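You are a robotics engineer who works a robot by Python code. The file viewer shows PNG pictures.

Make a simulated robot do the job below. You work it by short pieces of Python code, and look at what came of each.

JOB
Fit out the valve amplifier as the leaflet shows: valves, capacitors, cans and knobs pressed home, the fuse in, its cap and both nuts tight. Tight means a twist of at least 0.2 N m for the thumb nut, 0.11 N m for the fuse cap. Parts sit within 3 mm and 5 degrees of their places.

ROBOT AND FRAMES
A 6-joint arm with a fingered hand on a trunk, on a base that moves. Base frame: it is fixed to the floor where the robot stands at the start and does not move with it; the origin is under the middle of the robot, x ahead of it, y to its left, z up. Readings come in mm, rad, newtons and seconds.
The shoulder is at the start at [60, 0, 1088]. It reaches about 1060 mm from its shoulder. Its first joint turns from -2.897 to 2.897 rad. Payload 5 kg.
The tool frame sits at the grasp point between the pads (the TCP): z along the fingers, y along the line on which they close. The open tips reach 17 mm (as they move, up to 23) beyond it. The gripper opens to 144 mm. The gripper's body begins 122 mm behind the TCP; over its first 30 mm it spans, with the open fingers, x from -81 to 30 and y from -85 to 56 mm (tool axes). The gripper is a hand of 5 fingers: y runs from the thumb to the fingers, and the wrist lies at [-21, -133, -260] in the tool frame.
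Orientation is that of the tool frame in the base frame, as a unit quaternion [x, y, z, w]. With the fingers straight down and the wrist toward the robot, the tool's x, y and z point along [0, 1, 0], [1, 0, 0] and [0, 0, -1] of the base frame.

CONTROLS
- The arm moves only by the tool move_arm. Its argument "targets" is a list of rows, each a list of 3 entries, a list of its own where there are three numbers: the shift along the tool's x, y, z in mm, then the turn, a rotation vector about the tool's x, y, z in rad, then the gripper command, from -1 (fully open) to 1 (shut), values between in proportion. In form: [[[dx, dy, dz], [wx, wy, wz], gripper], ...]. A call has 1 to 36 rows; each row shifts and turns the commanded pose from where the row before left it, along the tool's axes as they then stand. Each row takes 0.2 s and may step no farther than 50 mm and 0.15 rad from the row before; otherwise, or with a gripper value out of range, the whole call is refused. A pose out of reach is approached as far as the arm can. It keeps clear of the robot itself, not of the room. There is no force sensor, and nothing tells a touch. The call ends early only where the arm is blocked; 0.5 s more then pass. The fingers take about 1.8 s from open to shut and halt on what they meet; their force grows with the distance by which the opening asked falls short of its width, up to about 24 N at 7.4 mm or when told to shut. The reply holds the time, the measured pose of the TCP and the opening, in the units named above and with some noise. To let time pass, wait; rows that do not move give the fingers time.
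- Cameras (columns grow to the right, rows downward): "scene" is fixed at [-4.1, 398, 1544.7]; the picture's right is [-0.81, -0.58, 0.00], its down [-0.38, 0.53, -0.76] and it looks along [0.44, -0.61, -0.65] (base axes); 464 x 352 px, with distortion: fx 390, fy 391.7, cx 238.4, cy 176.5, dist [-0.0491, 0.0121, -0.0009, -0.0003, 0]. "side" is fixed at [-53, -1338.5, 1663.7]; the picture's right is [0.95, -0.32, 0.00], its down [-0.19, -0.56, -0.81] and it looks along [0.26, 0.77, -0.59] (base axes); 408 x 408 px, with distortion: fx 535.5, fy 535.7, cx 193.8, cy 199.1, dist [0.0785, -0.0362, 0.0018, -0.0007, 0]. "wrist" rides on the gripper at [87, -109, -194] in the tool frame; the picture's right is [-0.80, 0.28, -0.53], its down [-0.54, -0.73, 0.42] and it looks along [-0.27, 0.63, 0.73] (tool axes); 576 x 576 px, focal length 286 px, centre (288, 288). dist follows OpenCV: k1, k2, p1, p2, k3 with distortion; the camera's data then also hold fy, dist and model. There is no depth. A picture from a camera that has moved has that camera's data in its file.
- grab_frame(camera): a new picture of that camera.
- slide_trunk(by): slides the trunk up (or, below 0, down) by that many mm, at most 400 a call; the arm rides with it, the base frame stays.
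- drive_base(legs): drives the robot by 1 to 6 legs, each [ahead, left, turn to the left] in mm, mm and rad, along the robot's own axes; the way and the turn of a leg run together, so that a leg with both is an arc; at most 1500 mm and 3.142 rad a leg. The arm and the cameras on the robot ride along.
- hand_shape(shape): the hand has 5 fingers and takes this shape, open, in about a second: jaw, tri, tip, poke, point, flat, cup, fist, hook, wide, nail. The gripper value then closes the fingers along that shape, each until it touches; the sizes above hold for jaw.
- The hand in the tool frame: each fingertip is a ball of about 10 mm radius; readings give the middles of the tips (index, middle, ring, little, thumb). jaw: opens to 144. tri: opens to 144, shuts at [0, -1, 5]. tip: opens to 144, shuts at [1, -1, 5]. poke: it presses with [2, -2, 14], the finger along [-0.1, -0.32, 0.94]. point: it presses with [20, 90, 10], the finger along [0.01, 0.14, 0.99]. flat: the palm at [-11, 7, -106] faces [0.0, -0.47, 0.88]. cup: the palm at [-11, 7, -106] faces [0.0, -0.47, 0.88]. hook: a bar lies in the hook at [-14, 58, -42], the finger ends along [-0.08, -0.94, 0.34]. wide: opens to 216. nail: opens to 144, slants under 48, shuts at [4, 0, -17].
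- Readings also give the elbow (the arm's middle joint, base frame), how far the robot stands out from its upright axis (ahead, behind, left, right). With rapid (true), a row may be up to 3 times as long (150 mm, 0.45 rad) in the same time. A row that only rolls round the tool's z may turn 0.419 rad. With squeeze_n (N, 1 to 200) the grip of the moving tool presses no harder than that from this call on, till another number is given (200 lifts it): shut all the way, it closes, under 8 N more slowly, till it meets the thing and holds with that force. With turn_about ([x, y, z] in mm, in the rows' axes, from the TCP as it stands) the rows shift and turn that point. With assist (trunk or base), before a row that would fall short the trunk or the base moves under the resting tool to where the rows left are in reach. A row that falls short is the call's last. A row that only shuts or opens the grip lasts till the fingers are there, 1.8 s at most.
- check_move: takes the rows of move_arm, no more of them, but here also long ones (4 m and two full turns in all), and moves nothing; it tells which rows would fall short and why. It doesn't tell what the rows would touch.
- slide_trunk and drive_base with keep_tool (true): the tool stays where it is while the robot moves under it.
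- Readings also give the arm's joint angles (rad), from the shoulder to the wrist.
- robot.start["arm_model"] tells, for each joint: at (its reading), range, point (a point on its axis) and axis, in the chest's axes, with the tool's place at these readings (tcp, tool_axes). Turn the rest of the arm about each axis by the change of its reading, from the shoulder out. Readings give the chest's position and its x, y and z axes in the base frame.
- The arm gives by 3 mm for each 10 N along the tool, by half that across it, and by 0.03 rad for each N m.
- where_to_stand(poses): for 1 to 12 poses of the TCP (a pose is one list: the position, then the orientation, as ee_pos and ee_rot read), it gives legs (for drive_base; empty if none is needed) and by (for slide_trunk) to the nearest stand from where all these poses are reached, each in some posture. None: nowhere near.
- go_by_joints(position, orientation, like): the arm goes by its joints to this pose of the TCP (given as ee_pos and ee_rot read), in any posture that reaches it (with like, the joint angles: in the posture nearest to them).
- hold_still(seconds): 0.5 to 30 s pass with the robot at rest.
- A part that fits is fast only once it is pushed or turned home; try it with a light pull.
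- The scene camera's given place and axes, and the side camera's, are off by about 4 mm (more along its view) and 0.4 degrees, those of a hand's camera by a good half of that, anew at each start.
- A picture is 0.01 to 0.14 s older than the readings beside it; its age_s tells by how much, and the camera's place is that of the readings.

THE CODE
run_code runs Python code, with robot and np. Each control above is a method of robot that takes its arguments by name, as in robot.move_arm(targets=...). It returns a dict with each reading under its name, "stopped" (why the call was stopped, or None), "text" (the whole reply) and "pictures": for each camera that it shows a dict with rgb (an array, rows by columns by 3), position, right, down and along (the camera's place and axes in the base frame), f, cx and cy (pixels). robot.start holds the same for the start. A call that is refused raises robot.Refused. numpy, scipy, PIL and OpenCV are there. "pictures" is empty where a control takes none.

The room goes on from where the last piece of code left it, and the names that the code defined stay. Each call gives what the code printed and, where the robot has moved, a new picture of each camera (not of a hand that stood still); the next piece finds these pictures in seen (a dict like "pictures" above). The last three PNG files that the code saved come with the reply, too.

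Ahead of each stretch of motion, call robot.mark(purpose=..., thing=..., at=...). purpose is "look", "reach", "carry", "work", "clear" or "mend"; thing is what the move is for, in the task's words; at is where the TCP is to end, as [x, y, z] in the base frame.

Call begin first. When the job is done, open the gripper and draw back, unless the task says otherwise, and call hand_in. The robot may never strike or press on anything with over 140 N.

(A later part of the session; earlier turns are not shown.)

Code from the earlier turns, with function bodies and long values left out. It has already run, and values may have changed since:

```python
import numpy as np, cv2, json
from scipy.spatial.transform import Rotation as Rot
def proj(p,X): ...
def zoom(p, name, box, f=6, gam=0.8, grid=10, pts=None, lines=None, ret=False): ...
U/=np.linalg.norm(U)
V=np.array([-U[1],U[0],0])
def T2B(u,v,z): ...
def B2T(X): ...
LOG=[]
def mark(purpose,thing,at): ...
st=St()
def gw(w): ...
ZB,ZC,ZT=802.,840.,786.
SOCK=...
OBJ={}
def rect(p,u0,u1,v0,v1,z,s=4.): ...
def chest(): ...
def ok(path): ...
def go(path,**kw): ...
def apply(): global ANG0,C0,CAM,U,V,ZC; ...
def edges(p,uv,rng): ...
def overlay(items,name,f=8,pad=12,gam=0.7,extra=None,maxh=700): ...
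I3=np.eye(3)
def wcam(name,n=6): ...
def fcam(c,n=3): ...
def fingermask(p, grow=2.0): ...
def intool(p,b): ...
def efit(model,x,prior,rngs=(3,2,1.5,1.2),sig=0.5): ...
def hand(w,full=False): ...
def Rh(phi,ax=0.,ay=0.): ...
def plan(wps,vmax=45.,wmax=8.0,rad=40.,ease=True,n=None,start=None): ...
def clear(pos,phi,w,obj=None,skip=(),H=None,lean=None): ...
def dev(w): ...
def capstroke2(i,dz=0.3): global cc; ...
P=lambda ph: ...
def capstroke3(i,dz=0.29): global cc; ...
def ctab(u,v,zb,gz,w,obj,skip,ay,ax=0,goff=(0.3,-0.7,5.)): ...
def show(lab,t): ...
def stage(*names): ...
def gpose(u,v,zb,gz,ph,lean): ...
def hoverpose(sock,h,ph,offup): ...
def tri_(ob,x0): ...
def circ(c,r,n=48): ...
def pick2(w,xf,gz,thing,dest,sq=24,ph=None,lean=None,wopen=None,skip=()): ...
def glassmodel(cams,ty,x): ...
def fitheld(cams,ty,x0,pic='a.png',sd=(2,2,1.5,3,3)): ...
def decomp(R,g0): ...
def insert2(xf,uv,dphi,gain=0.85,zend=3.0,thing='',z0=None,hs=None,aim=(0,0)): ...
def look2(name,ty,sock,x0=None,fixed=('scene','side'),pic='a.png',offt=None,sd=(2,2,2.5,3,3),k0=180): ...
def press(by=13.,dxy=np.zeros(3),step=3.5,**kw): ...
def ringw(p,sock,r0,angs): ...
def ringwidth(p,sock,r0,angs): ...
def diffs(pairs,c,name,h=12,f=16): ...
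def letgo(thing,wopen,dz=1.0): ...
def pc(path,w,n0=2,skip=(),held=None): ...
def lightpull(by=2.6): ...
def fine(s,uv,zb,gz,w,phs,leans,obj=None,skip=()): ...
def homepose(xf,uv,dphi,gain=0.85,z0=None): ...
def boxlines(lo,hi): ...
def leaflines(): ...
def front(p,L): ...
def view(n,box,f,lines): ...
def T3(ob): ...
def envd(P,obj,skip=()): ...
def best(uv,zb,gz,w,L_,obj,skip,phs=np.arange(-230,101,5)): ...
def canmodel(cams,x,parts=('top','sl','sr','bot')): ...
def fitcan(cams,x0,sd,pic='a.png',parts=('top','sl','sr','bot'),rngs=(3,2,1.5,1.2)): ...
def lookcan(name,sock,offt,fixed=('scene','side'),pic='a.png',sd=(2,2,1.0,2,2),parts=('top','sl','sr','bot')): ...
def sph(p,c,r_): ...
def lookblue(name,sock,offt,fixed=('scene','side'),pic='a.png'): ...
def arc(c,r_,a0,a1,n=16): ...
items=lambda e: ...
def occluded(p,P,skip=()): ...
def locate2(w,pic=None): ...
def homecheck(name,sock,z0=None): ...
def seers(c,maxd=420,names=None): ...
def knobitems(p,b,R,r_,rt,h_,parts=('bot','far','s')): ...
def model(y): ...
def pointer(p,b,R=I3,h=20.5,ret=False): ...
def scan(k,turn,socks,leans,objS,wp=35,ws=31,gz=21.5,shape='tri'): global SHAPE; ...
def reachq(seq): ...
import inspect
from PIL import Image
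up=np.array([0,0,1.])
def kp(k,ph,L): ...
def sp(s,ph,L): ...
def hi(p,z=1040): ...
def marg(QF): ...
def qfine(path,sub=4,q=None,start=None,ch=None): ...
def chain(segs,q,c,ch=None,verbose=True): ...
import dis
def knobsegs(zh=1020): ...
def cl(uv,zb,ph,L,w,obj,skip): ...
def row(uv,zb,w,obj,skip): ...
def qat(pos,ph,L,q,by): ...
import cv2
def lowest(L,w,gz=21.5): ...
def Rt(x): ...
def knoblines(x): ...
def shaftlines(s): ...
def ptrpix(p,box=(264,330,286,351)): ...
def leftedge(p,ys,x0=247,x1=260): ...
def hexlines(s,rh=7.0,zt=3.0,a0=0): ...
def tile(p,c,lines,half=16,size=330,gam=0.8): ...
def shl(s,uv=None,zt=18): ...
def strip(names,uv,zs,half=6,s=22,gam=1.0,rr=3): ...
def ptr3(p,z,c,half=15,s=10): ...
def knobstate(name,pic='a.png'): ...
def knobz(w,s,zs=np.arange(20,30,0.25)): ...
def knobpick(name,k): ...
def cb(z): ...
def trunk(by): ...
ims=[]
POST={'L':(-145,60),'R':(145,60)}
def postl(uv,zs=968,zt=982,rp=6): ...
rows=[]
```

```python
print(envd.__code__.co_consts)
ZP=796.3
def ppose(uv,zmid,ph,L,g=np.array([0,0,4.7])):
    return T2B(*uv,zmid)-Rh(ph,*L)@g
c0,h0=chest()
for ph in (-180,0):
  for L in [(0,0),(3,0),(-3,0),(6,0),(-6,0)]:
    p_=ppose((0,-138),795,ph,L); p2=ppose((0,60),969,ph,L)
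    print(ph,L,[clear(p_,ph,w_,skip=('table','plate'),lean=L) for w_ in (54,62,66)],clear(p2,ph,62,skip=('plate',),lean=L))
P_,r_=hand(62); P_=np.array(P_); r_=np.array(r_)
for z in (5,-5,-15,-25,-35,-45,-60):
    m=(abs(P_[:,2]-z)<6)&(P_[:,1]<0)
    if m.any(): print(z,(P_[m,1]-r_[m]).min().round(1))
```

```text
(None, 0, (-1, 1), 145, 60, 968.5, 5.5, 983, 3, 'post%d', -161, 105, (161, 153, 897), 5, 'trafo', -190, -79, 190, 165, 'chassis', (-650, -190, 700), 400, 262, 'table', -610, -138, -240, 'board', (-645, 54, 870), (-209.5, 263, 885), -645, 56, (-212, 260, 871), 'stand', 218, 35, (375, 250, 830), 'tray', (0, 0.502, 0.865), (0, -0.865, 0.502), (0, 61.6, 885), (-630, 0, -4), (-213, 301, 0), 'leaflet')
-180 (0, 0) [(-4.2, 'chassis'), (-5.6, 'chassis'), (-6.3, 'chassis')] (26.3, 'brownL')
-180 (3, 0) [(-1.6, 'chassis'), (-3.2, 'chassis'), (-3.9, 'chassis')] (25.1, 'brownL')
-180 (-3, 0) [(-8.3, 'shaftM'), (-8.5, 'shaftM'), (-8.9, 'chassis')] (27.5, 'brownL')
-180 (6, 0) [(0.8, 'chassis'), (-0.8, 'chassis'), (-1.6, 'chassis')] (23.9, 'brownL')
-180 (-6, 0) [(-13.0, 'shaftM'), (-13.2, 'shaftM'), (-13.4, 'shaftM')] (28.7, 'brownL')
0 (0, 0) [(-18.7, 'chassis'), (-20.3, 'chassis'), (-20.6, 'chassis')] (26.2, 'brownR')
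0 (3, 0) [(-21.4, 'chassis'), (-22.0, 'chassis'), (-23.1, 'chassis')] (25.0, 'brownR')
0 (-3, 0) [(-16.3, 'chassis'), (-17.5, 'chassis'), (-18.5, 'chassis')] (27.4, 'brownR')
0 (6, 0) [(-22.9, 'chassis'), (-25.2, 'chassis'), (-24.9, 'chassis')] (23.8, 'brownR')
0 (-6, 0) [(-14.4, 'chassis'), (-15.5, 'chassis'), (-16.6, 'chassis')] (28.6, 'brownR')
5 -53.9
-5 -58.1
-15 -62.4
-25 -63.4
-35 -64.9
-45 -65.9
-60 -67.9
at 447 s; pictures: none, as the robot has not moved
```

```python
rows=[]
for r in LOG:
    if isinstance(r,dict) and 'fingertips' in r:
        T=np.array(r['fingertips']); rows.append((r.get('shape'),r['grip_width'],T[0],T[1],T[4],r['time_s']))
import collections
d=collections.defaultdict(list)
for s,wd,a,b,c,t_ in rows: d[(s,int(wd//5)*5)].append(np.r_[a,b,c])
for k in sorted(d,key=lambda k:(str(k[0]),k[1])): print(k,len(d[k]),np.mean(d[k],0).round(1))
for w_ in (54,62,70,80,90,100,110):
    P_,r_=hand(w_); P_=np.array(P_); r_=np.array(r_)
    m=(P_[:,1]<0)&(P_[:,2]>-45)
    i=np.argmax(np.where(P_[:,1]<0,P_[:,2],-99))
    print(w_,'tip',P_[i].round(1),'extent',(P_[m,1]-r_[m]).min().round(1))
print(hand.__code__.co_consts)
```

```text
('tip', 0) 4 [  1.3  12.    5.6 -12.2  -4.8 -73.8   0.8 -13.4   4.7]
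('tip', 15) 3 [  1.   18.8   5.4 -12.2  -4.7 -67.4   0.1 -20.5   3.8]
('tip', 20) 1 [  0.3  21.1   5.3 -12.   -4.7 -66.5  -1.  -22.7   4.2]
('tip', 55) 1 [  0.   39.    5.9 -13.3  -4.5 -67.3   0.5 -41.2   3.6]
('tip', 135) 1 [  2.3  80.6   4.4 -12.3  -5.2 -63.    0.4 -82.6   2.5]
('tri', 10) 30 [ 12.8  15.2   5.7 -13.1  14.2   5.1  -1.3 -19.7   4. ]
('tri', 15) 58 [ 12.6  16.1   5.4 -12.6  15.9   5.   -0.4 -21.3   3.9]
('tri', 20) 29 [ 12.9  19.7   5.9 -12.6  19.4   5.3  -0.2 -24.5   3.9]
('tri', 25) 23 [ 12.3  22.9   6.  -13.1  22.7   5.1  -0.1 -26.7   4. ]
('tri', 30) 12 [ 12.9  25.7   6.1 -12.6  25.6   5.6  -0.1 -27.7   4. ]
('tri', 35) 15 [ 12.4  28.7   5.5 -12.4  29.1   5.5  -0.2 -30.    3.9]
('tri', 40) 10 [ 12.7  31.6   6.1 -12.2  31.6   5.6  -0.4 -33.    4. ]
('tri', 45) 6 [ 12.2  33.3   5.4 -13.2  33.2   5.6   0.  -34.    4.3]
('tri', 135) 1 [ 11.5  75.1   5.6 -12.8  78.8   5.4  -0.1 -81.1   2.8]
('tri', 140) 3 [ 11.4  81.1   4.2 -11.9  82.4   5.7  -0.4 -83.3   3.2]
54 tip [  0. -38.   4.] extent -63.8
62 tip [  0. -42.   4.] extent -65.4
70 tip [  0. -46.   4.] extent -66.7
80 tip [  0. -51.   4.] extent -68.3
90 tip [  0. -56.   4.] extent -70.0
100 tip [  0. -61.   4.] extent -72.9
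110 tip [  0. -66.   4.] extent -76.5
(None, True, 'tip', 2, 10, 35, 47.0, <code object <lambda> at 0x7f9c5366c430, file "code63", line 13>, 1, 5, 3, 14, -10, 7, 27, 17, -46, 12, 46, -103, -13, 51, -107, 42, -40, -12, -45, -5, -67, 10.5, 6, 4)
at 447 s; pictures: none, as the robot has not moved
```

```python
cand=[(n,p['r'].get('shape'),p['r']['grip_width']) for n,p in CAM.items() if 'tool' in p and 'r' in p and p['r']['grip_width']>42]
print(cand)
def thumbov(p,w_,box=(200,330,380,480),f=4):
    P_,r_=hand(w_); P_=np.array(P_); r_=np.array(r_)
    t,R=p['tool']; m=(P_[:,1]<0)&(P_[:,2]>-110)
    Xw=t+P_[m]@R.T; px=proj(p,Xw); d=(Xw-np.array(p['position']))@np.array(p['along'])
    lines=[]
    for X_,rr in list(zip(Xw,r_[m]))[::2]:
        dv=X_-np.array(p['position']); dv/=np.linalg.norm(dv); a=np.cross(dv,up); a/=np.linalg.norm(a); b=np.cross(dv,a)
        th=np.linspace(0,2*np.pi,24); lines.append(proj(p,X_+rr*(np.outer(np.cos(th),a)+np.outer(np.sin(th),b))))
    return zoom(p,None,box,f=f,grid=0,lines=lines,ret=True)
sel=[c for c in cand if c[2]>50][:3]+[c for c in cand if c[2]<50][:1]
ims=[thumbov(CAM[n],wd-1,box=(170,330,370,500),f=4) for n,s,wd in sel]
while len(ims)<4: ims.append(ims[0]*0)
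Image.fromarray(np.vstack([np.hstack(ims[:2]),np.hstack(ims[2:4])])).save('a.png'); print(sel)
```

```text
[('d', 'tri', 42.4), ('r', 'tri', 44.0), ('v', 'tri', 45.4), ('k1', 'tri', 44.9), ('k7', 'tri', 42.7)]
[('d', 'tri', 42.4)]
at 447 s; pictures: a.png
```

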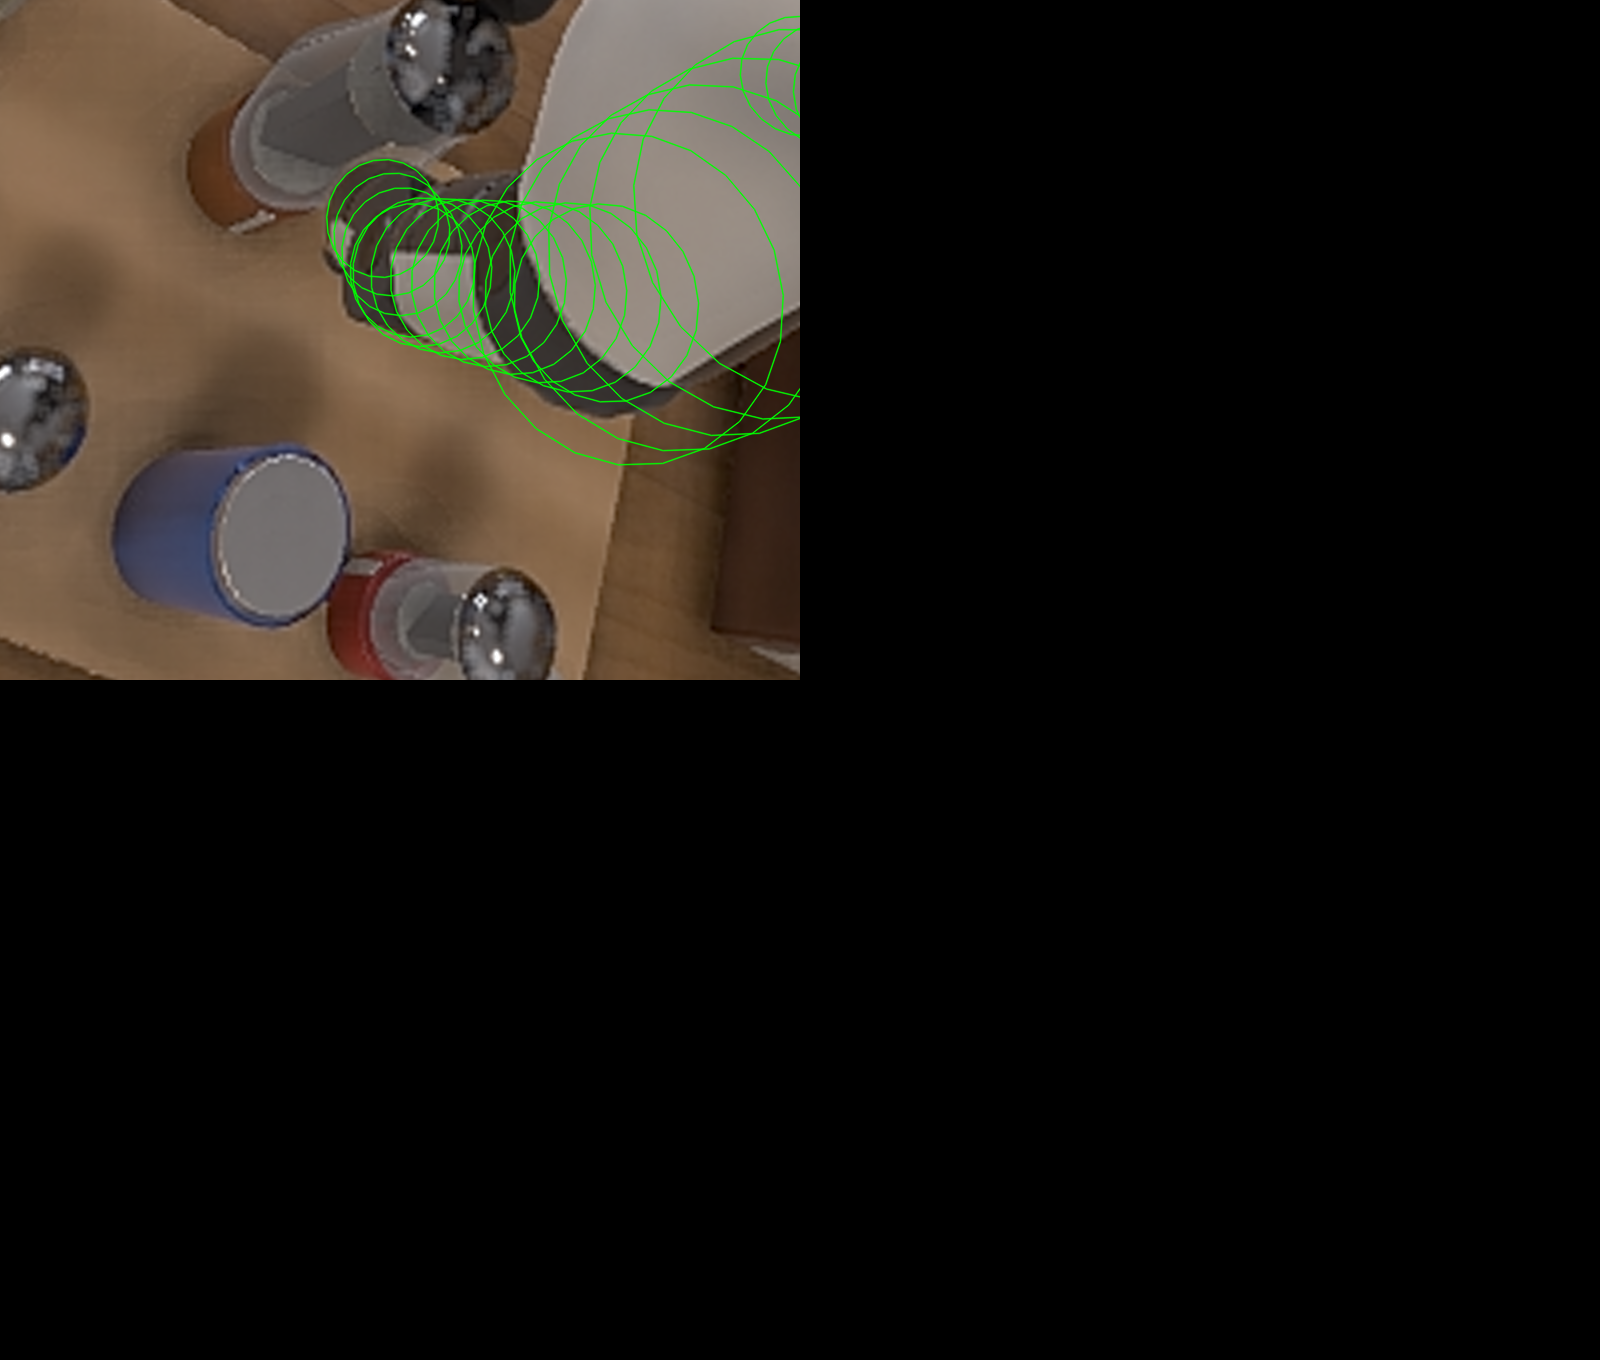

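```python
for n in ('n22','n18','k4'):
    im=rect(CAM[n],-130,130,-90,-68,ZC,s=10).astype(float).mean(2)
    for u in ((40,60,110) if n!='k4' else (-110,-50,-20)):
        pr=im[:,int((u+130-5)*10):int((u+130+5)*10)].mean(1); dd=np.diff(pr); i=np.argmin(dd); print(n,u,round(-68-(i+0.5)/10,2),end=' | ')
    print()
for d_,w_ in ((12,82),(14,86),(15,88),(17,92)):
    for L in ((0,0),(1.5,0)):
        print(d_,w_,L,clear(ppose((0,-138-d_),794.8,-180,L,np.array([0,0,4.9])),-180,w_,skip=('table',),lean=L))
Z0=(0,0)
hovP=T2B(0,-155,852)
wps=[(st.p+up*32,st.phi,gw(30),15,st.lean),(T2B(0,-130,900),-188,gw(70),25,(1,1)),(hovP,-180,gw(88),0,Z0)]
path=plan(wps)
print(len(path),[ (round(float(B2T(r[:3])[1])),round(r[2]),clear(r[:3],r[3],float(np.interp(r[4],[gw(144),gw(10)],[144,10])),skip=('shaftM',) if i<1 else (),lean=r[5:7])) for i,r in enumerate(path)],marg(qfine(path)[1]))
print(qat(T2B(0,-153,799.7),-180,Z0,qfine(path)[0][-1],0) if False else marg(qfine(plan([(T2B(0,-153,799.7),-180,0,0,Z0)],start=path[-1]),q=qfine(path)[0][-1],start=path[-1])[1]))
```

```text
n22 40 -77.65 | n22 60 -77.55 | n22 110 -77.55 | 
n18 40 -77.75 | n18 60 -77.85 | n18 110 -77.65 | 
k4 -110 -83.85 | k4 -50 -83.85 | k4 -20 -83.85 | 
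12 82 (0, 0) (2.7, 'chassis')
12 82 (1.5, 0) (3.8, 'chassis')
14 86 (0, 0) (3.9, 'chassis')
14 86 (1.5, 0) (4.8, 'chassis')
15 88 (0, 0) (4.5, 'chassis')
15 88 (1.5, 0) (5.2, 'chassis')
17 92 (0, 0) (5.4, 'chassis')
17 92 (1.5, 0) (6.1, 'chassis')
8 [(-53, 873, (9.5, 'cap')), (-54, 889, (10.7, 'shaftM')), (-68, 897, (20.7, 'shaftM')), (-89, 898, (21.2, 'shaftM')), (-110, 899, (22.3, 'shaftM')), (-132, 890, (19.3, 'shaftM')), (-148, 866, (16.9, 'shaftM')), (-155, 852, (12.6, 'chassis'))] (0.08, np.int64(6))
(0.46, np.int64(6))
at 447 s; pictures: none, as the robot has not moved
```

```python
letgo('knob',28,dz=2.0)
wps=[(st.p+up*34,st.phi,gw(28),15,st.lean),(T2B(0,-130,900),-188,gw(70),25,(1,1)),(hovP,-180,gw(88),0,Z0)]
path=plan(wps)
mark('reach','guard plate',T2B(0,-153,799.7))
go(path)
w=wcam('p1'); dev(w)
try: locate2(w); dev(w)
except Exception as ex: print(ex)
Dx=fcam('side',8); Sx=fcam('scene',8)
Image.fromarray(thumbov(w,st.r['grip_width']-1,box=(130,250,400,520),f=4)).save('a.png')
```

```text
t 450.4 stopped None T [  -0.86 -155.52  850.5 ] phi -180.0 err [-0.17  0.99 -1.5 ] [-0.28 -0.19  0.04] w 84.5 
  tips [[13.4, 53.2, 6.3], [-12.3, 52.8, 6.0], [-0.1, -54.4, 5.3]] q [0.471, 0.274, 0.0, 1.97, -0.654, 1.862, 2.47]
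dev u,v,z [-1.26 -0.37 -0.76] rot [-0.26 -0.23 -0.04]
locate2 3 [ 0.21 -1.47  1.19 -0.05 -0.04  0.04] [0.15 0.16 0.52]
dev u,v,z [0.04 0.36 0.42] rot [-0.31 -0.26 -0.  ]
at 450 s; pictures: scene, wrist, side, a.png
```

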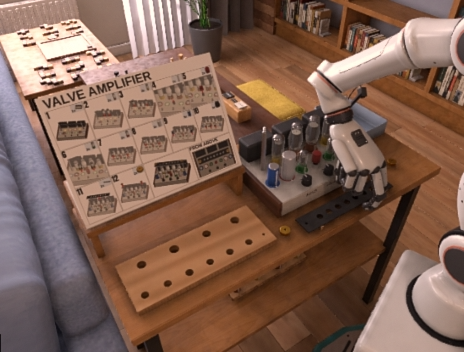

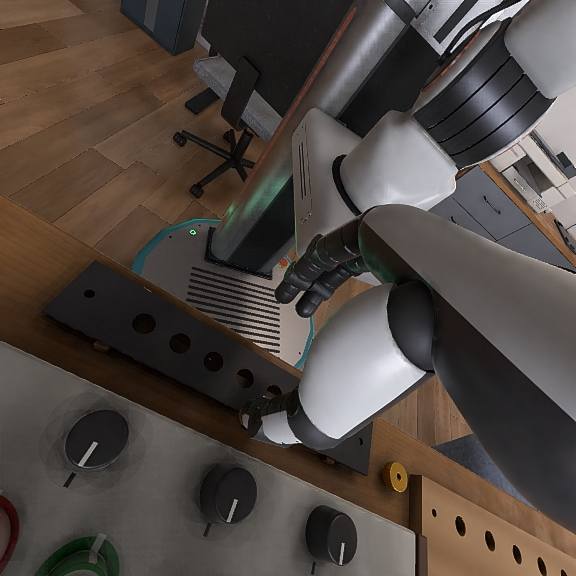

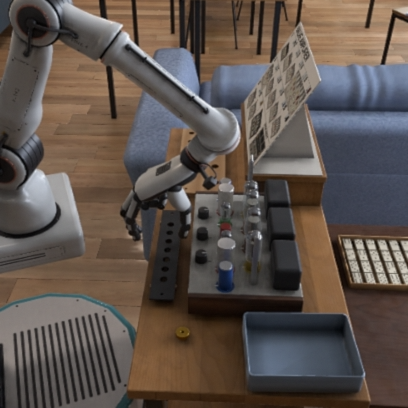

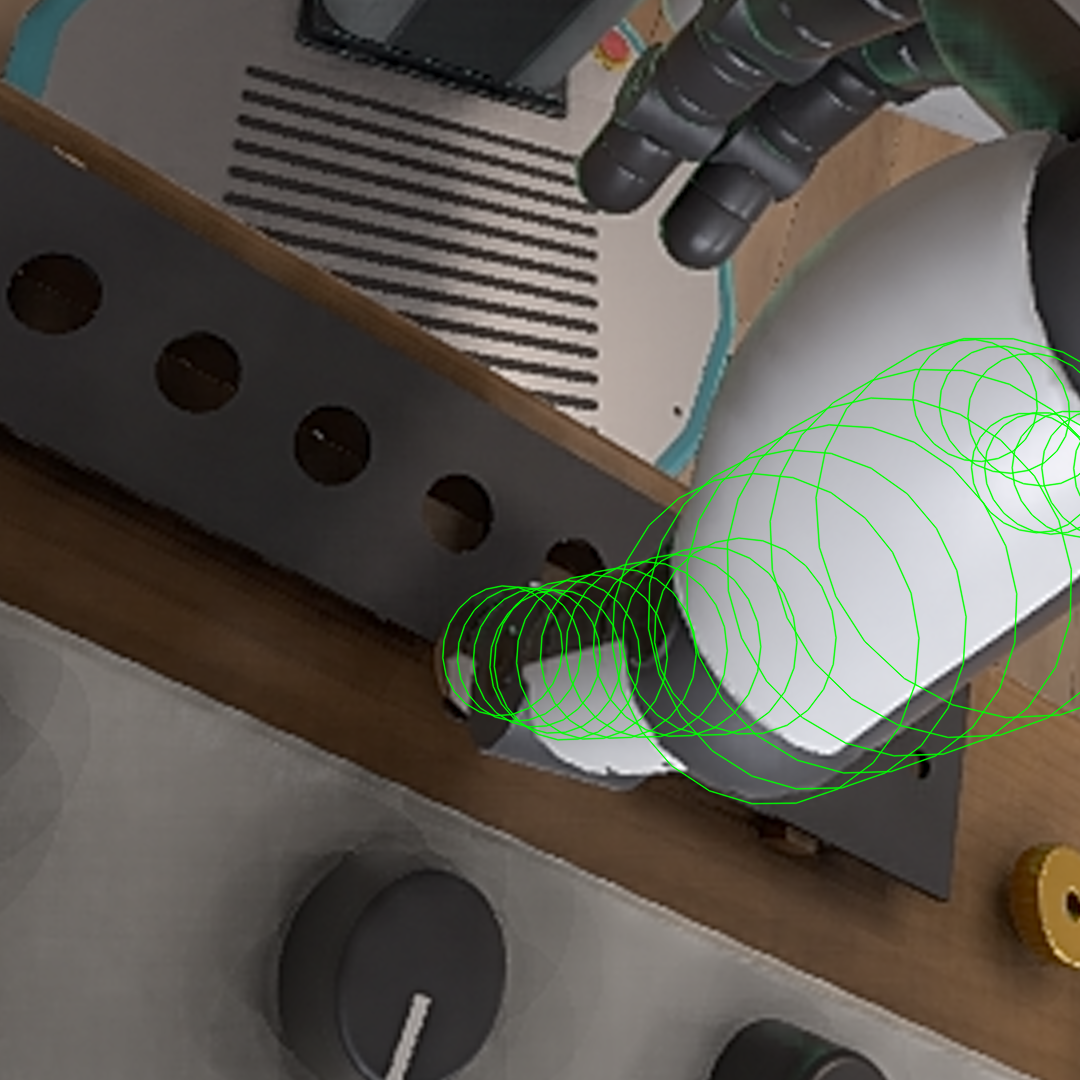

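```python
w=wcam('p2'); locate2(w); dev(w); print(w['r']['fingertips'],w['r']['grip_width'])
t,R=w['tool']
def grid_tool(p,x=0,ys=range(-90,-39,10),zs=range(-80,21,10)):
    L=[]
    for y in ys: L.append(proj(p,t+np.array([[x,y,z] for z in np.linspace(-80,20,11)])@R.T))
    for z in zs: L.append(proj(p,t+np.array([[x,y,z] for y in np.linspace(-90,-40,6)])@R.T))
    return L
c=proj(Dx,t+R@np.array([0,-55,-30]))[0]; box=(int(c[0])-32,int(c[1])-32,int(c[0])+32,int(c[1])+32)
a=zoom(Dx,None,box,f=15,gam=0.7,grid=0,ret=True); b=zoom(Dx,None,box,f=15,gam=0.7,grid=0,lines=grid_tool(Dx),ret=True)
Image.fromarray(np.hstack([a,b])).save('a.png')
a=zoom(w,None,(225,375,350,470),f=8,gam=0.6,grid=0,ret=True); b=zoom(w,None,(225,375,350,470),f=8,gam=0.6,grid=0,lines=grid_tool(w),ret=True)
Image.fromarray(np.hstack([a,b])).save('b.png')
```

```text
locate2 3 [ 0.21 -1.48  1.19 -0.05 -0.04  0.04] [0.15 0.16 0.52]
dev u,v,z [0.05 0.36 0.43] rot [-0.31 -0.26 -0.  ]
[[13.4, 53.2, 6.3], [-12.3, 52.8, 6.0], [-35.8, -10.0, -78.8], [-51.0, -10.9, -87.7], [-0.1, -54.4, 5.3]] 84.5
at 450 s; pictures: a.png, b.png
```

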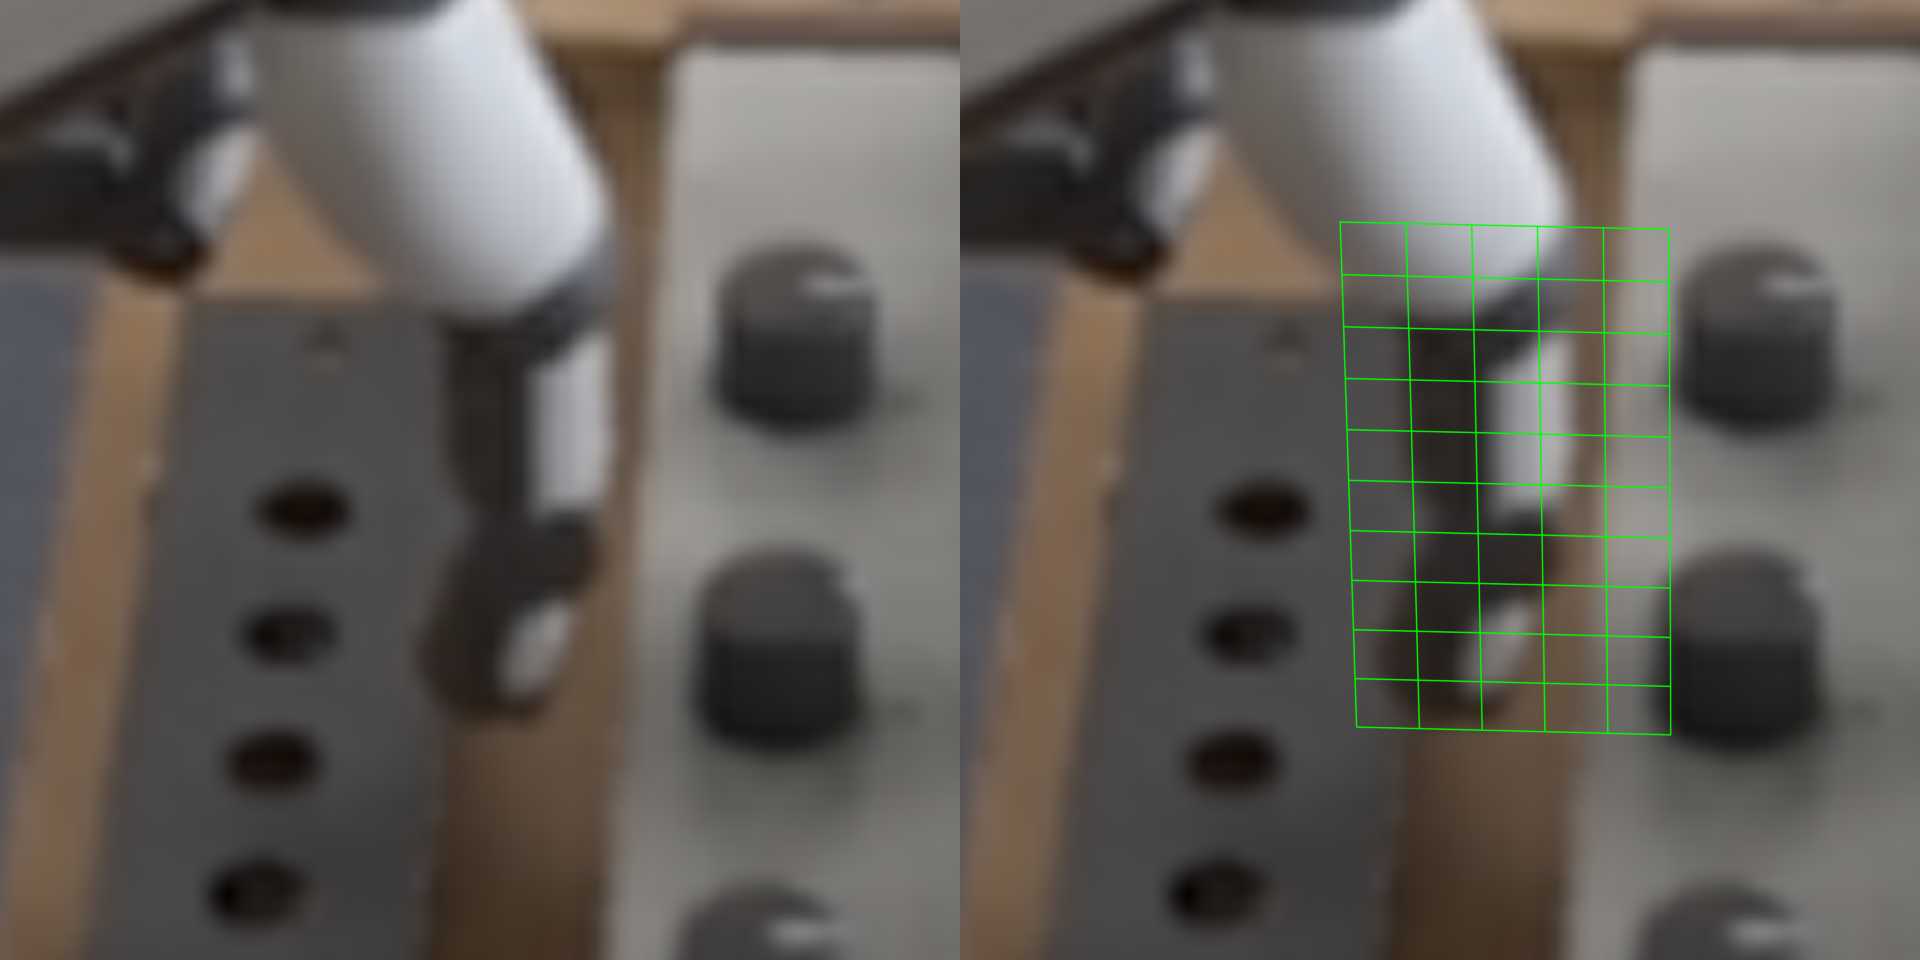

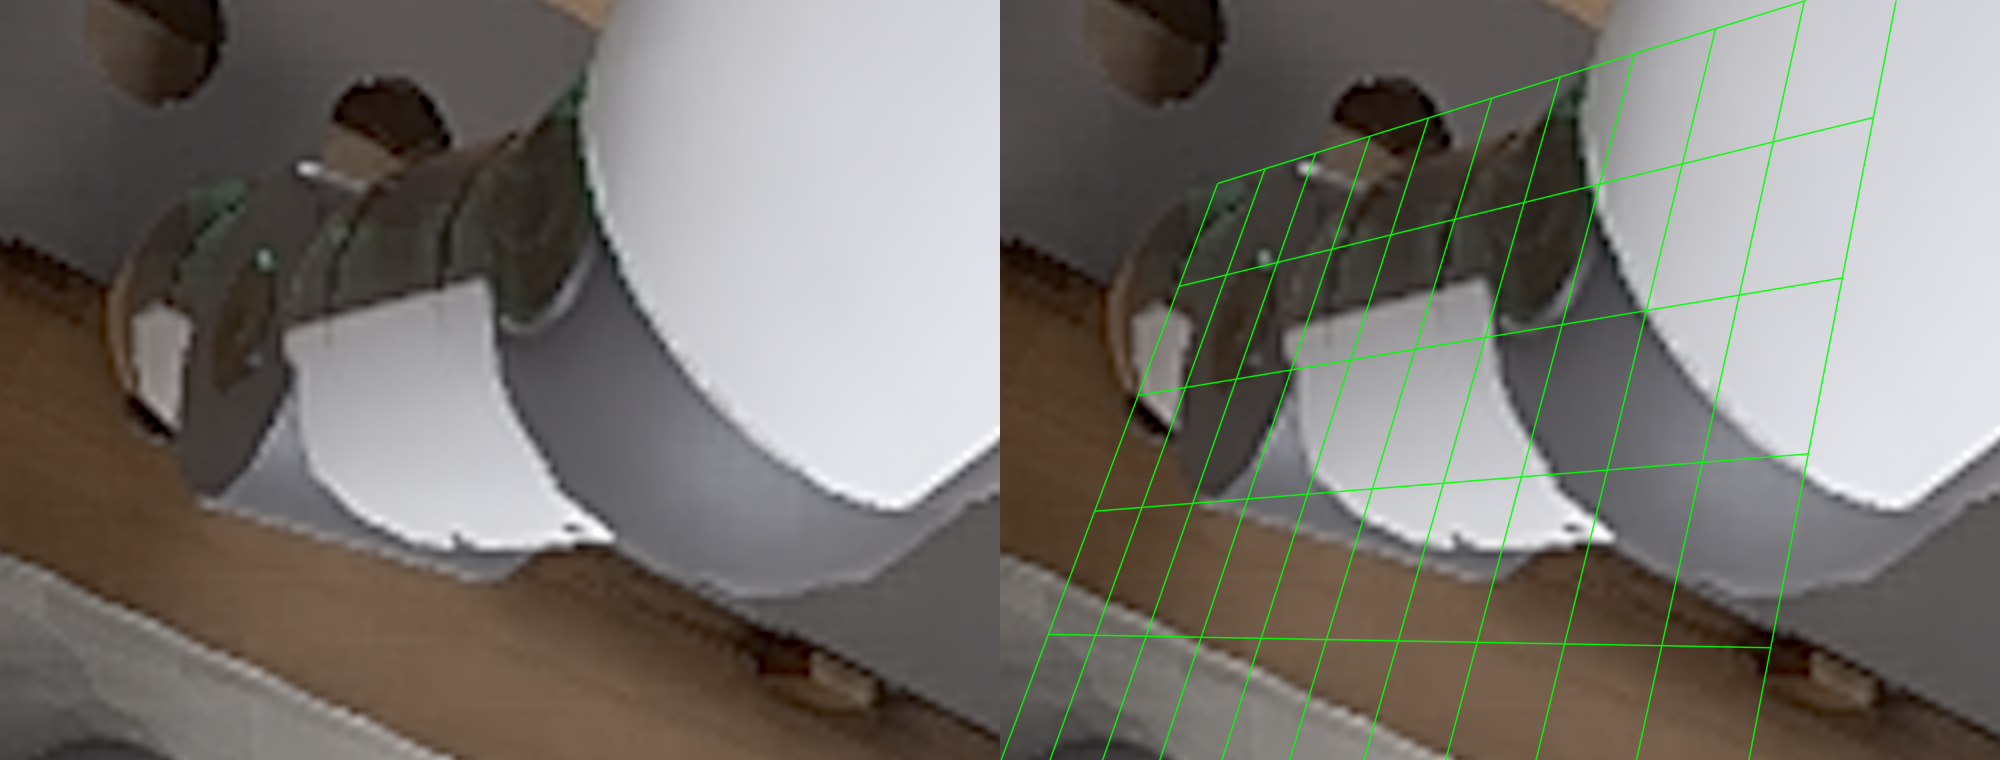

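```python
it=knobitems(w,T2B(*SOCK['shaftR'],ZC+3.5),I3,14.77,12.75,20.2)
print(len(it),[ (type(a).__name__, np.shape(a) if not isinstance(a,dict) else '') for a in it[0]], it[0][2:] )
dis.dis(efit)
```

```text
LOAD_CONST              12 (<code object res at 0x55c30968ea20, file "code51", line 13>)
               MAKE_FUNCTION
               SET_FUNCTION_ATTRIBUTE   8 (closure)
               STORE_FAST              14 (res)

  17           LOAD_GLOBAL             29 (least_squares + NULL)
               LOAD_FAST_LOAD_FAST    225 (res, x)
               LOAD_CONST              13 (12)
               LOAD_CONST              14 (('max_nfev',))
               CALL_KW                  3
               STORE_FAST_LOAD_FAST   255 (o, o)
               LOAD_ATTR               30 (x)
               STORE_FAST               1 (x)
               EXTENDED_ARG             1
               JUMP_BACKWARD          334 (to L1)

   4   L6:     END_FOR
               POP_TOP

  18           LOAD_FAST                1 (x)
               LOAD_GLOBAL              0 (np)
               LOAD_ATTR               33 (sqrt + NULL|self)
               LOAD_GLOBAL              0 (np)
               LOAD_ATTR               35 (diag + NULL|self)
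               LOAD_GLOBAL              0 (np)
               LOAD_ATTR               16 (linalg)
               LOAD_ATTR               37 (pinv + NULL|self)
               LOAD_FAST_CHECK         15 (o)
               LOAD_ATTR               38 (jac)
               LOAD_ATTR               40 (T)
               LOAD_FAST               15 (o)
               LOAD_ATTR               38 (jac)
               BINARY_OP                4 (@)
               CALL                     1
               CALL                     1
               CALL                     1
               LOAD_DEREF              16 (E)
               BUILD_TUPLE              3
               RETURN_VALUE

Disassembly of <code object res at 0x55c30968ea20, file "code51", line 13>:
  --            COPY_FREE_VARS           5

  13            RESUME                   0

  14            LOAD_GLOBAL              0 (np)
                LOAD_ATTR                3 (concatenate + NULL|self)
                LOAD_GLOBAL              5 (zip + NULL)
                LOAD_DEREF               9 (model)
                PUSH_NULL
                LOAD_FAST                0 (x)
                CALL                     1
                LOAD_DEREF               8 (E)
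                CALL                     2
                GET_ITER
                LOAD_FAST_AND_CLEAR      1 (it)
                LOAD_FAST_AND_CLEAR      2 (e)
                LOAD_FAST_AND_CLEAR      3 (nm)
                LOAD_FAST_AND_CLEAR      4 (w)
                SWAP                     5
        L1:     BUILD_LIST               0
                SWAP                     2
                GET_ITER
        L2:     FOR_ITER                51 (to L3)
                UNPACK_SEQUENCE          2
                STORE_FAST               1 (it)
                UNPACK_SEQUENCE          3
                STORE_FAST_STORE_FAST   35 (e, nm)
                STORE_FAST               4 (w)
                LOAD_GLOBAL              7 (proj + NULL)
                LOAD_FAST                1 (it)
                LOAD_CONST               1 (0)
                BINARY_SUBSCR
                LOAD_FAST                1 (it)
                LOAD_CONST               2 (1)
                BINARY_SUBSCR
                CALL                     2
                LOAD_FAST                2 (e)
                BINARY_OP               10 (-)
                LOAD_FAST                3 (nm)
                BINARY_OP                5 (*)
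                LOAD_ATTR                9 (sum + NULL|self)
                LOAD_CONST               2 (1)
                CALL                     1
                LOAD_DEREF              12 (sig)
                BINARY_OP               11 (/)
                LIST_APPEND              2
                JUMP_BACKWARD           53 (to L2)
        L3:     END_FOR
                POP_TOP
        L4:     SWAP                     5
                STORE_FAST               4 (w)
                STORE_FAST               3 (nm)
                STORE_FAST               2 (e)
                STORE_FAST               1 (it)
                CALL                     1
                STORE_FAST               5 (d)
                LOAD_GLOBAL              0 (np)
                LOAD_ATTR                3 (concatenate + NULL|self)
                LOAD_DEREF               8 (E)
                GET_ITER
                LOAD_FAST_AND_CLEAR      2 (e)
                LOAD_FAST_AND_CLEAR      3 (nm)
                LOAD_FAST_AND_CLEAR      4 (w)
                SWAP                     4
        L5:     BUILD_LIST               0
                SWAP                     2
                GET_ITER
        L6:     FOR_ITER                 7 (to L7)
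                UNPACK_SEQUENCE          3
                STORE_FAST_STORE_FAST   35 (e, nm)
                STORE_FAST_LOAD_FAST    68 (w, w)
                LIST_APPEND              2
                JUMP_BACKWARD            9 (to L6)
        L7:     END_FOR
                POP_TOP
        L8:     SWAP                     4
                STORE_FAST               4 (w)
                STORE_FAST               3 (nm)
                STORE_FAST               2 (e)
                CALL                     1
                STORE_FAST               6 (ww)

  15            LOAD_DEREF              11 (rg)
                LOAD_CONST               3 (2.5)
                COMPARE_OP              18 (bool(<))
                POP_JUMP_IF_FALSE       23 (to L9)
                LOAD_GLOBAL              0 (np)
                LOAD_ATTR               11 (log1p + NULL|self)
                LOAD_FAST_LOAD_FAST     85 (d, d)
                BINARY_OP                5 (*)
                CALL                     1
                JUMP_FORWARD            31 (to L10)
        L9:     LOAD_CONST               4 (2)
                LOAD_GLOBAL              0 (np)
                LOAD_ATTR               13 (sqrt + NULL|self)
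                LOAD_CONST               2 (1)
                LOAD_FAST_LOAD_FAST     85 (d, d)
                BINARY_OP                5 (*)
                BINARY_OP                0 (+)
                CALL                     1
                LOAD_CONST               2 (1)
                BINARY_OP               10 (-)
                BINARY_OP                5 (*)
       L10:     STORE_FAST               7 (rho)

  16            LOAD_GLOBAL              0 (np)
                LOAD_ATTR               14 (r_)
                LOAD_GLOBAL              0 (np)
                LOAD_ATTR               17 (sign + NULL|self)
                LOAD_FAST                5 (d)
                CALL                     1
                LOAD_GLOBAL              0 (np)
                LOAD_ATTR               13 (sqrt + NULL|self)
                LOAD_FAST                7 (rho)
                CALL                     1
                BINARY_OP                5 (*)
                LOAD_FAST                6 (ww)
                BINARY_OP                5 (*)
                LOAD_DEREF              10 (prior)
                PUSH_NULL
                LOAD_FAST                0 (x)
                CALL                     1
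                BUILD_TUPLE              2
                BINARY_SUBSCR
                RETURN_VALUE

  --   L11:     SWAP                     2
                POP_TOP

  14            SWAP                     5
                STORE_FAST               4 (w)
                STORE_FAST               3 (nm)
                STORE_FAST               2 (e)
                STORE_FAST               1 (it)
                RERAISE                  0

  --   L12:     SWAP                     2
                POP_TOP

  14            SWAP                     4
                STORE_FAST               4 (w)
                STORE_FAST               3 (nm)
                STORE_FAST               2 (e)
                RERAISE                  0
ExceptionTable:
  L1 to L4 -> L11 [7]
  L5 to L8 -> L12 [6]
at 450 s; pictures: none, as the robot has not moved
```

```python
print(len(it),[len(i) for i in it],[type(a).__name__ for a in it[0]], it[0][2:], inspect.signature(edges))
PW,PLn=27.0,159.7
def platepts(x):
    "x: centre (base xyz) + rotvec deg about U,V,up"
    Rm=Rot.from_rotvec(np.radians(x[3]*U+x[4]*V+x[5]*up)).as_matrix()
    return lambda a: x[:3]+(np.outer(a[:,0],U)+np.outer(a[:,1],V)+(np.outer(a[:,2],up) if a.shape[1]>2 else 0))@Rm.T
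th_=np.linspace(0,2*np.pi,25)
def hole(u,r): return np.c_[u+r*np.cos(th_),r*np.sin(th_)]
def seg(a,b,n=None):
    n=n or int(np.hypot(b[0]-a[0],b[1]-a[1])/3)+2; return np.linspace(a,b,n)
RB=8.75; RS=3.55
def platemodel(spec,x):
    f=platepts(x); out=[]
    for p,parts in spec:
        for a in parts: out.append((p,f(a)))
    return out
def fitplate(spec,x0,sd,pic='a.png',rngs=(3,2,1.5,1.2),f=4):
    x0=np.array(x0,float); sd=np.array(sd,float)
    x,s,E=efit(lambda x:platemodel(spec,x),x0,lambda x:(x-x0)/sd,rngs=rngs)
    if pic: overlay(platemodel(spec,x),pic,f=f,pad=10,maxh=900)
    return x,s
fingermask(w)
partsW=[hole(u,RB) for u in (0,33,66,99)]+[hole(145,RS),seg((10,-PW),(105,-PW)),seg((125,-PW),(PLn-2,-PW)),seg((PLn,-PW+2),(PLn,PW-2)),seg((-PLn,-5),(-PLn,PW-2))]
xP,sP=fitplate([(w,partsW)],np.r_[T2B(0,-138,796.3),0,0,0],(2,2,2,0.2,0.2,1))
print(B2T(xP[:3]),xP[3:],sP)
```

```text
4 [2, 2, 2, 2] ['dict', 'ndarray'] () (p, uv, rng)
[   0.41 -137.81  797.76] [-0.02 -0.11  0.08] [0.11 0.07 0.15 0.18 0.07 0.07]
at 450 s; pictures: a.png
```

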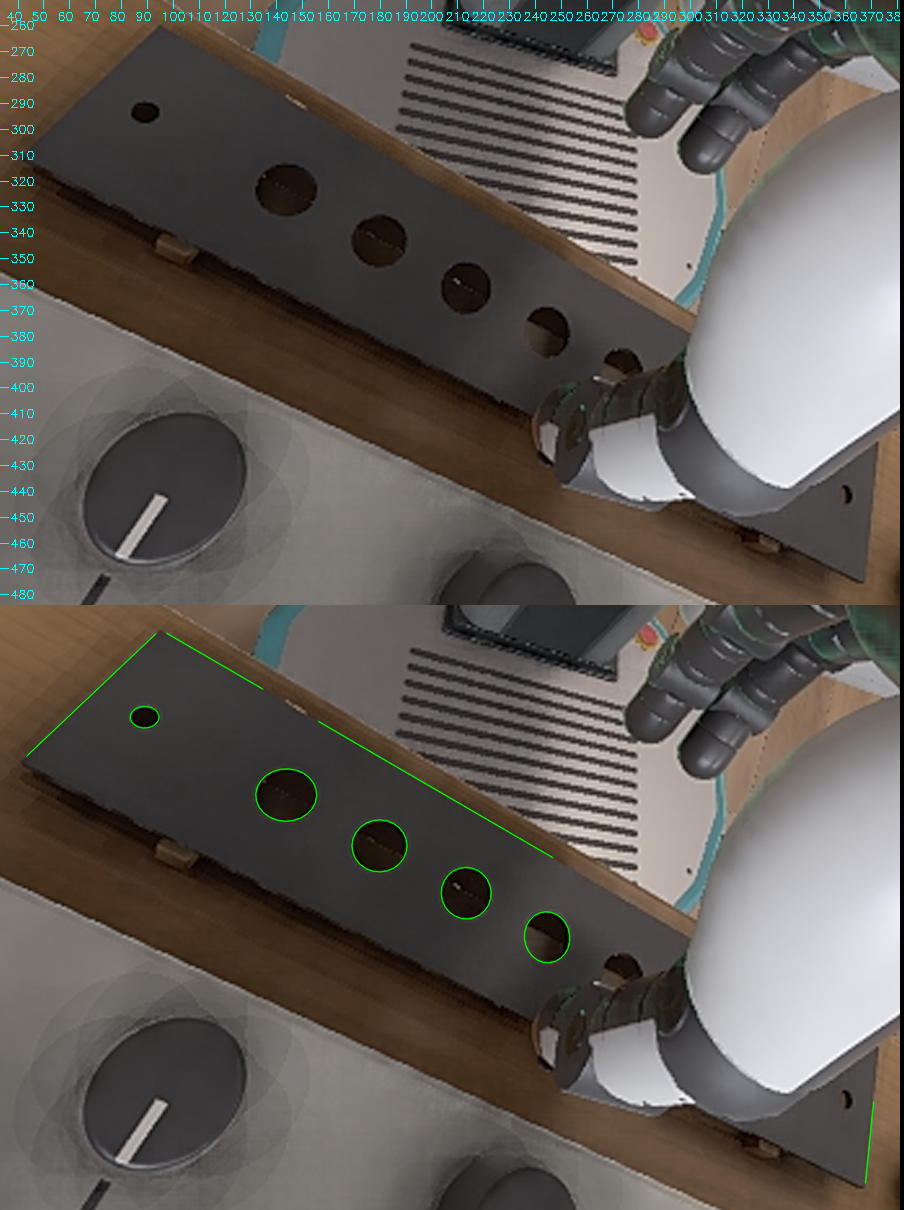

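```python
def mm(x):
    f=platepts(x[:6]); out=[]
    for n,us,ends in [('n22',(-33,0,33,66,99),(1,)),('n18',(-66,-33,0,33,66,99),(1,)),('n0',(-99,-66,-33,0,33,66,99),(-1,1)),('k4',(-99,-66,-33,0),(-1,)),('b2',(99,),(1,))]:
        p=CAM[n]
        for u in us: out.append((p,f(hole(u*x[6]/33,x[8]))))
        for e in ends: out.append((p,f(hole(e*x[7],x[9]))))
    return out
x0=np.r_[T2B(0,-138,796.5),0,0,0,33,145,8.75,3.55]; sd=np.array([2,2,2,0.05,0.05,1,0.5,1,0.5,0.5])
x_,s_,E=efit(mm,x0,lambda x:(x-x0)/sd); print(B2T(x_[:3]),x_[3:],s_)
a=zoom(w,None,(36,275,136,360),f=10,gam=0.45,grid=0,ret=True)
b=zoom(w,None,(305,420,385,505),f=10,gam=0.45,grid=0,ret=True)
Image.fromarray(np.hstack([a,b])).save('a.png')
```

```text
[   0.01 -137.81  796.61] [  0.    -0.01  -0.08  33.   145.02   8.73   3.49] [0.05 0.04 0.15 0.05 0.04 0.03 0.02 0.09 0.03 0.06]
at 450 s; pictures: a.png
```

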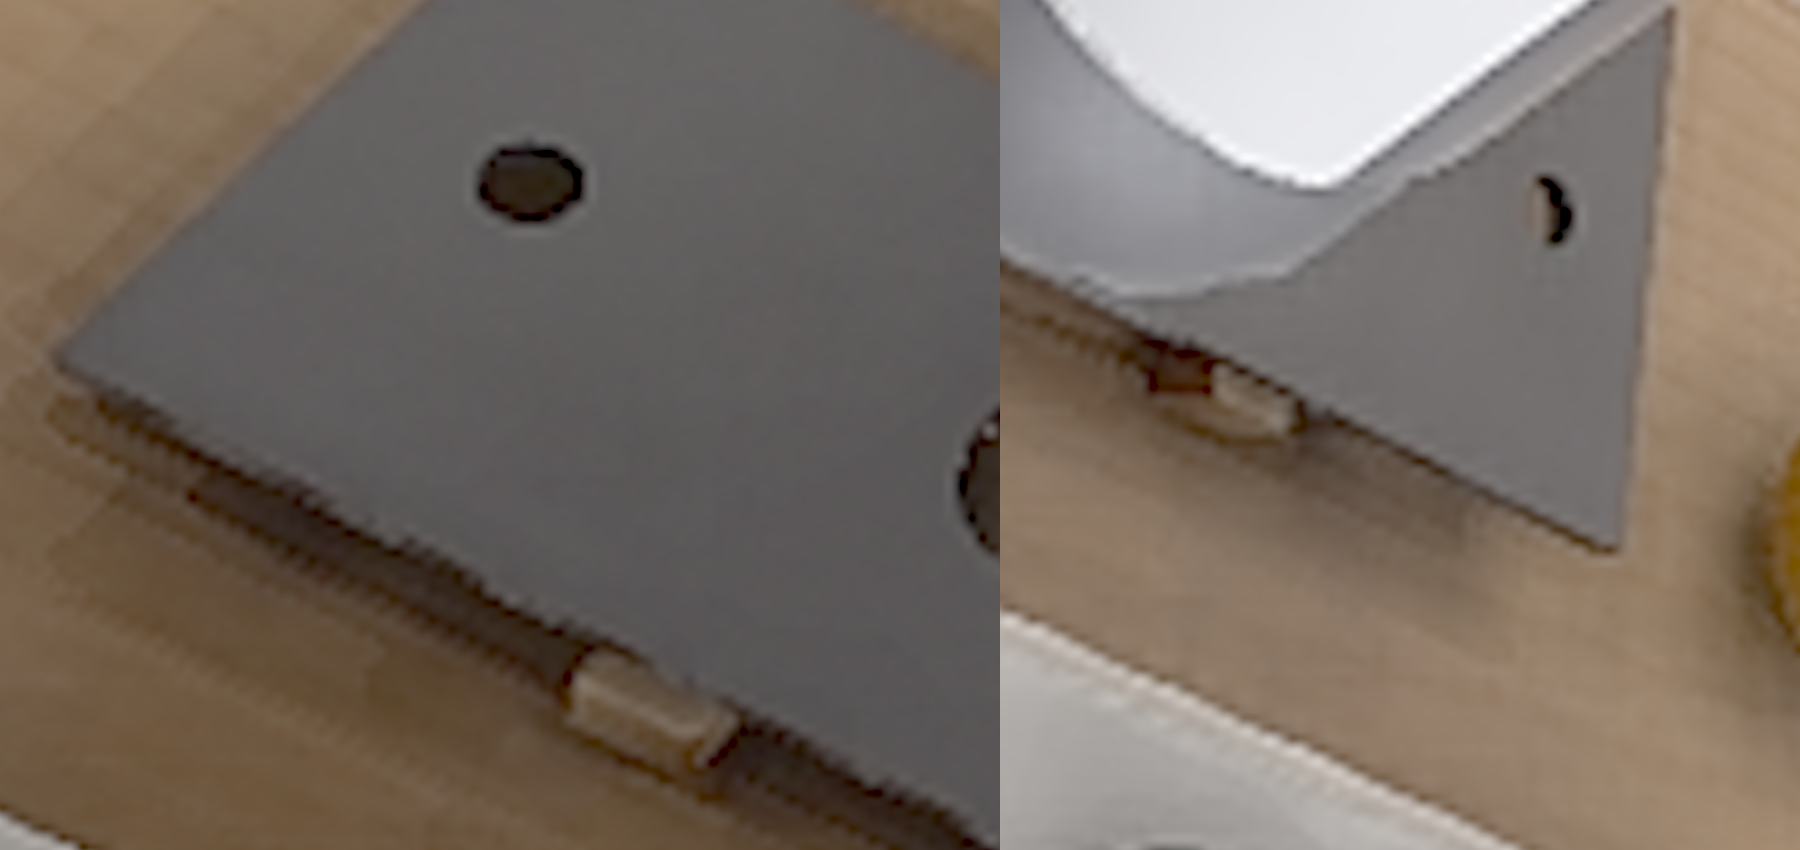

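```python
path=plan([(T2B(0.3,-163,843),-180,gw(104),5,Z0),(T2B(0.3,-163,822),-180,gw(104),0,Z0)],vmax=14)
print(len(path),ok(path))
mark('reach','guard plate',T2B(0.3,-162,800))
go(path)
w=wcam('p3'); dev(w); fingermask(w); Dx=fcam('side',8)
xP,sP=fitplate([(w,partsW[:-1])],np.r_[T2B(0,-137.8,796.6),0,0,0],(2,2,2,0.2,0.2,1),pic=None)
print(B2T(xP[:3]),xP[3:],sP,'plate top centre in tool',intool(w,xP[:3]))
t,R=w['tool']; t=t-(xP[:3]-T2B(0,-137.8,796.6)); print('TCP by plate',B2T(t))
c=proj(Dx,t+R@np.array([0,-65,-20]))[0]; box=(int(c[0])-32,int(c[1])-32,int(c[0])+32,int(c[1])+32)
a=zoom(Dx,None,box,f=15,gam=0.7,grid=0,ret=True); b=zoom(Dx,None,box,f=15,gam=0.7,grid=0,lines=grid_tool(Dx),ret=True)
Image.fromarray(np.hstack([a,b])).save('a.png')
a=zoom(w,None,(215,385,340,480),f=8,gam=0.6,grid=0,ret=True); b=zoom(w,None,(215,385,340,480),f=8,gam=0.6,grid=0,lines=grid_tool(w),ret=True)
Image.fromarray(np.hstack([a,b])).save('b.png')
```

```text
4 True
t 451.7 stopped None T [   1.58 -162.62  823.2 ] phi -180.0 err [-0.11 -1.33  1.2 ] [-0.28 -0.19 -0.12] w 106.3 
  tips [[14.1, 61.4, 6.3], [-12.4, 62.0, 6.2], [-0.2, -63.7, 5.2]] q [0.476, 0.305, 0.0, 2.014, -0.609, 1.759, 2.52]
dev u,v,z [0.56 0.69 0.7 ] rot [-0.29 -0.16 -0.11]
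[  -0.4  -137.81  797.77] [-0.03 -0.11  0.1 ] [0.13 0.09 0.29 0.18 0.15 0.08] plate top centre in tool [ -1.4  -24.38  25.03]
TCP by plate [   1.26 -162.3   821.53]
at 452 s; pictures: scene, wrist, side, a.png, b.png
```

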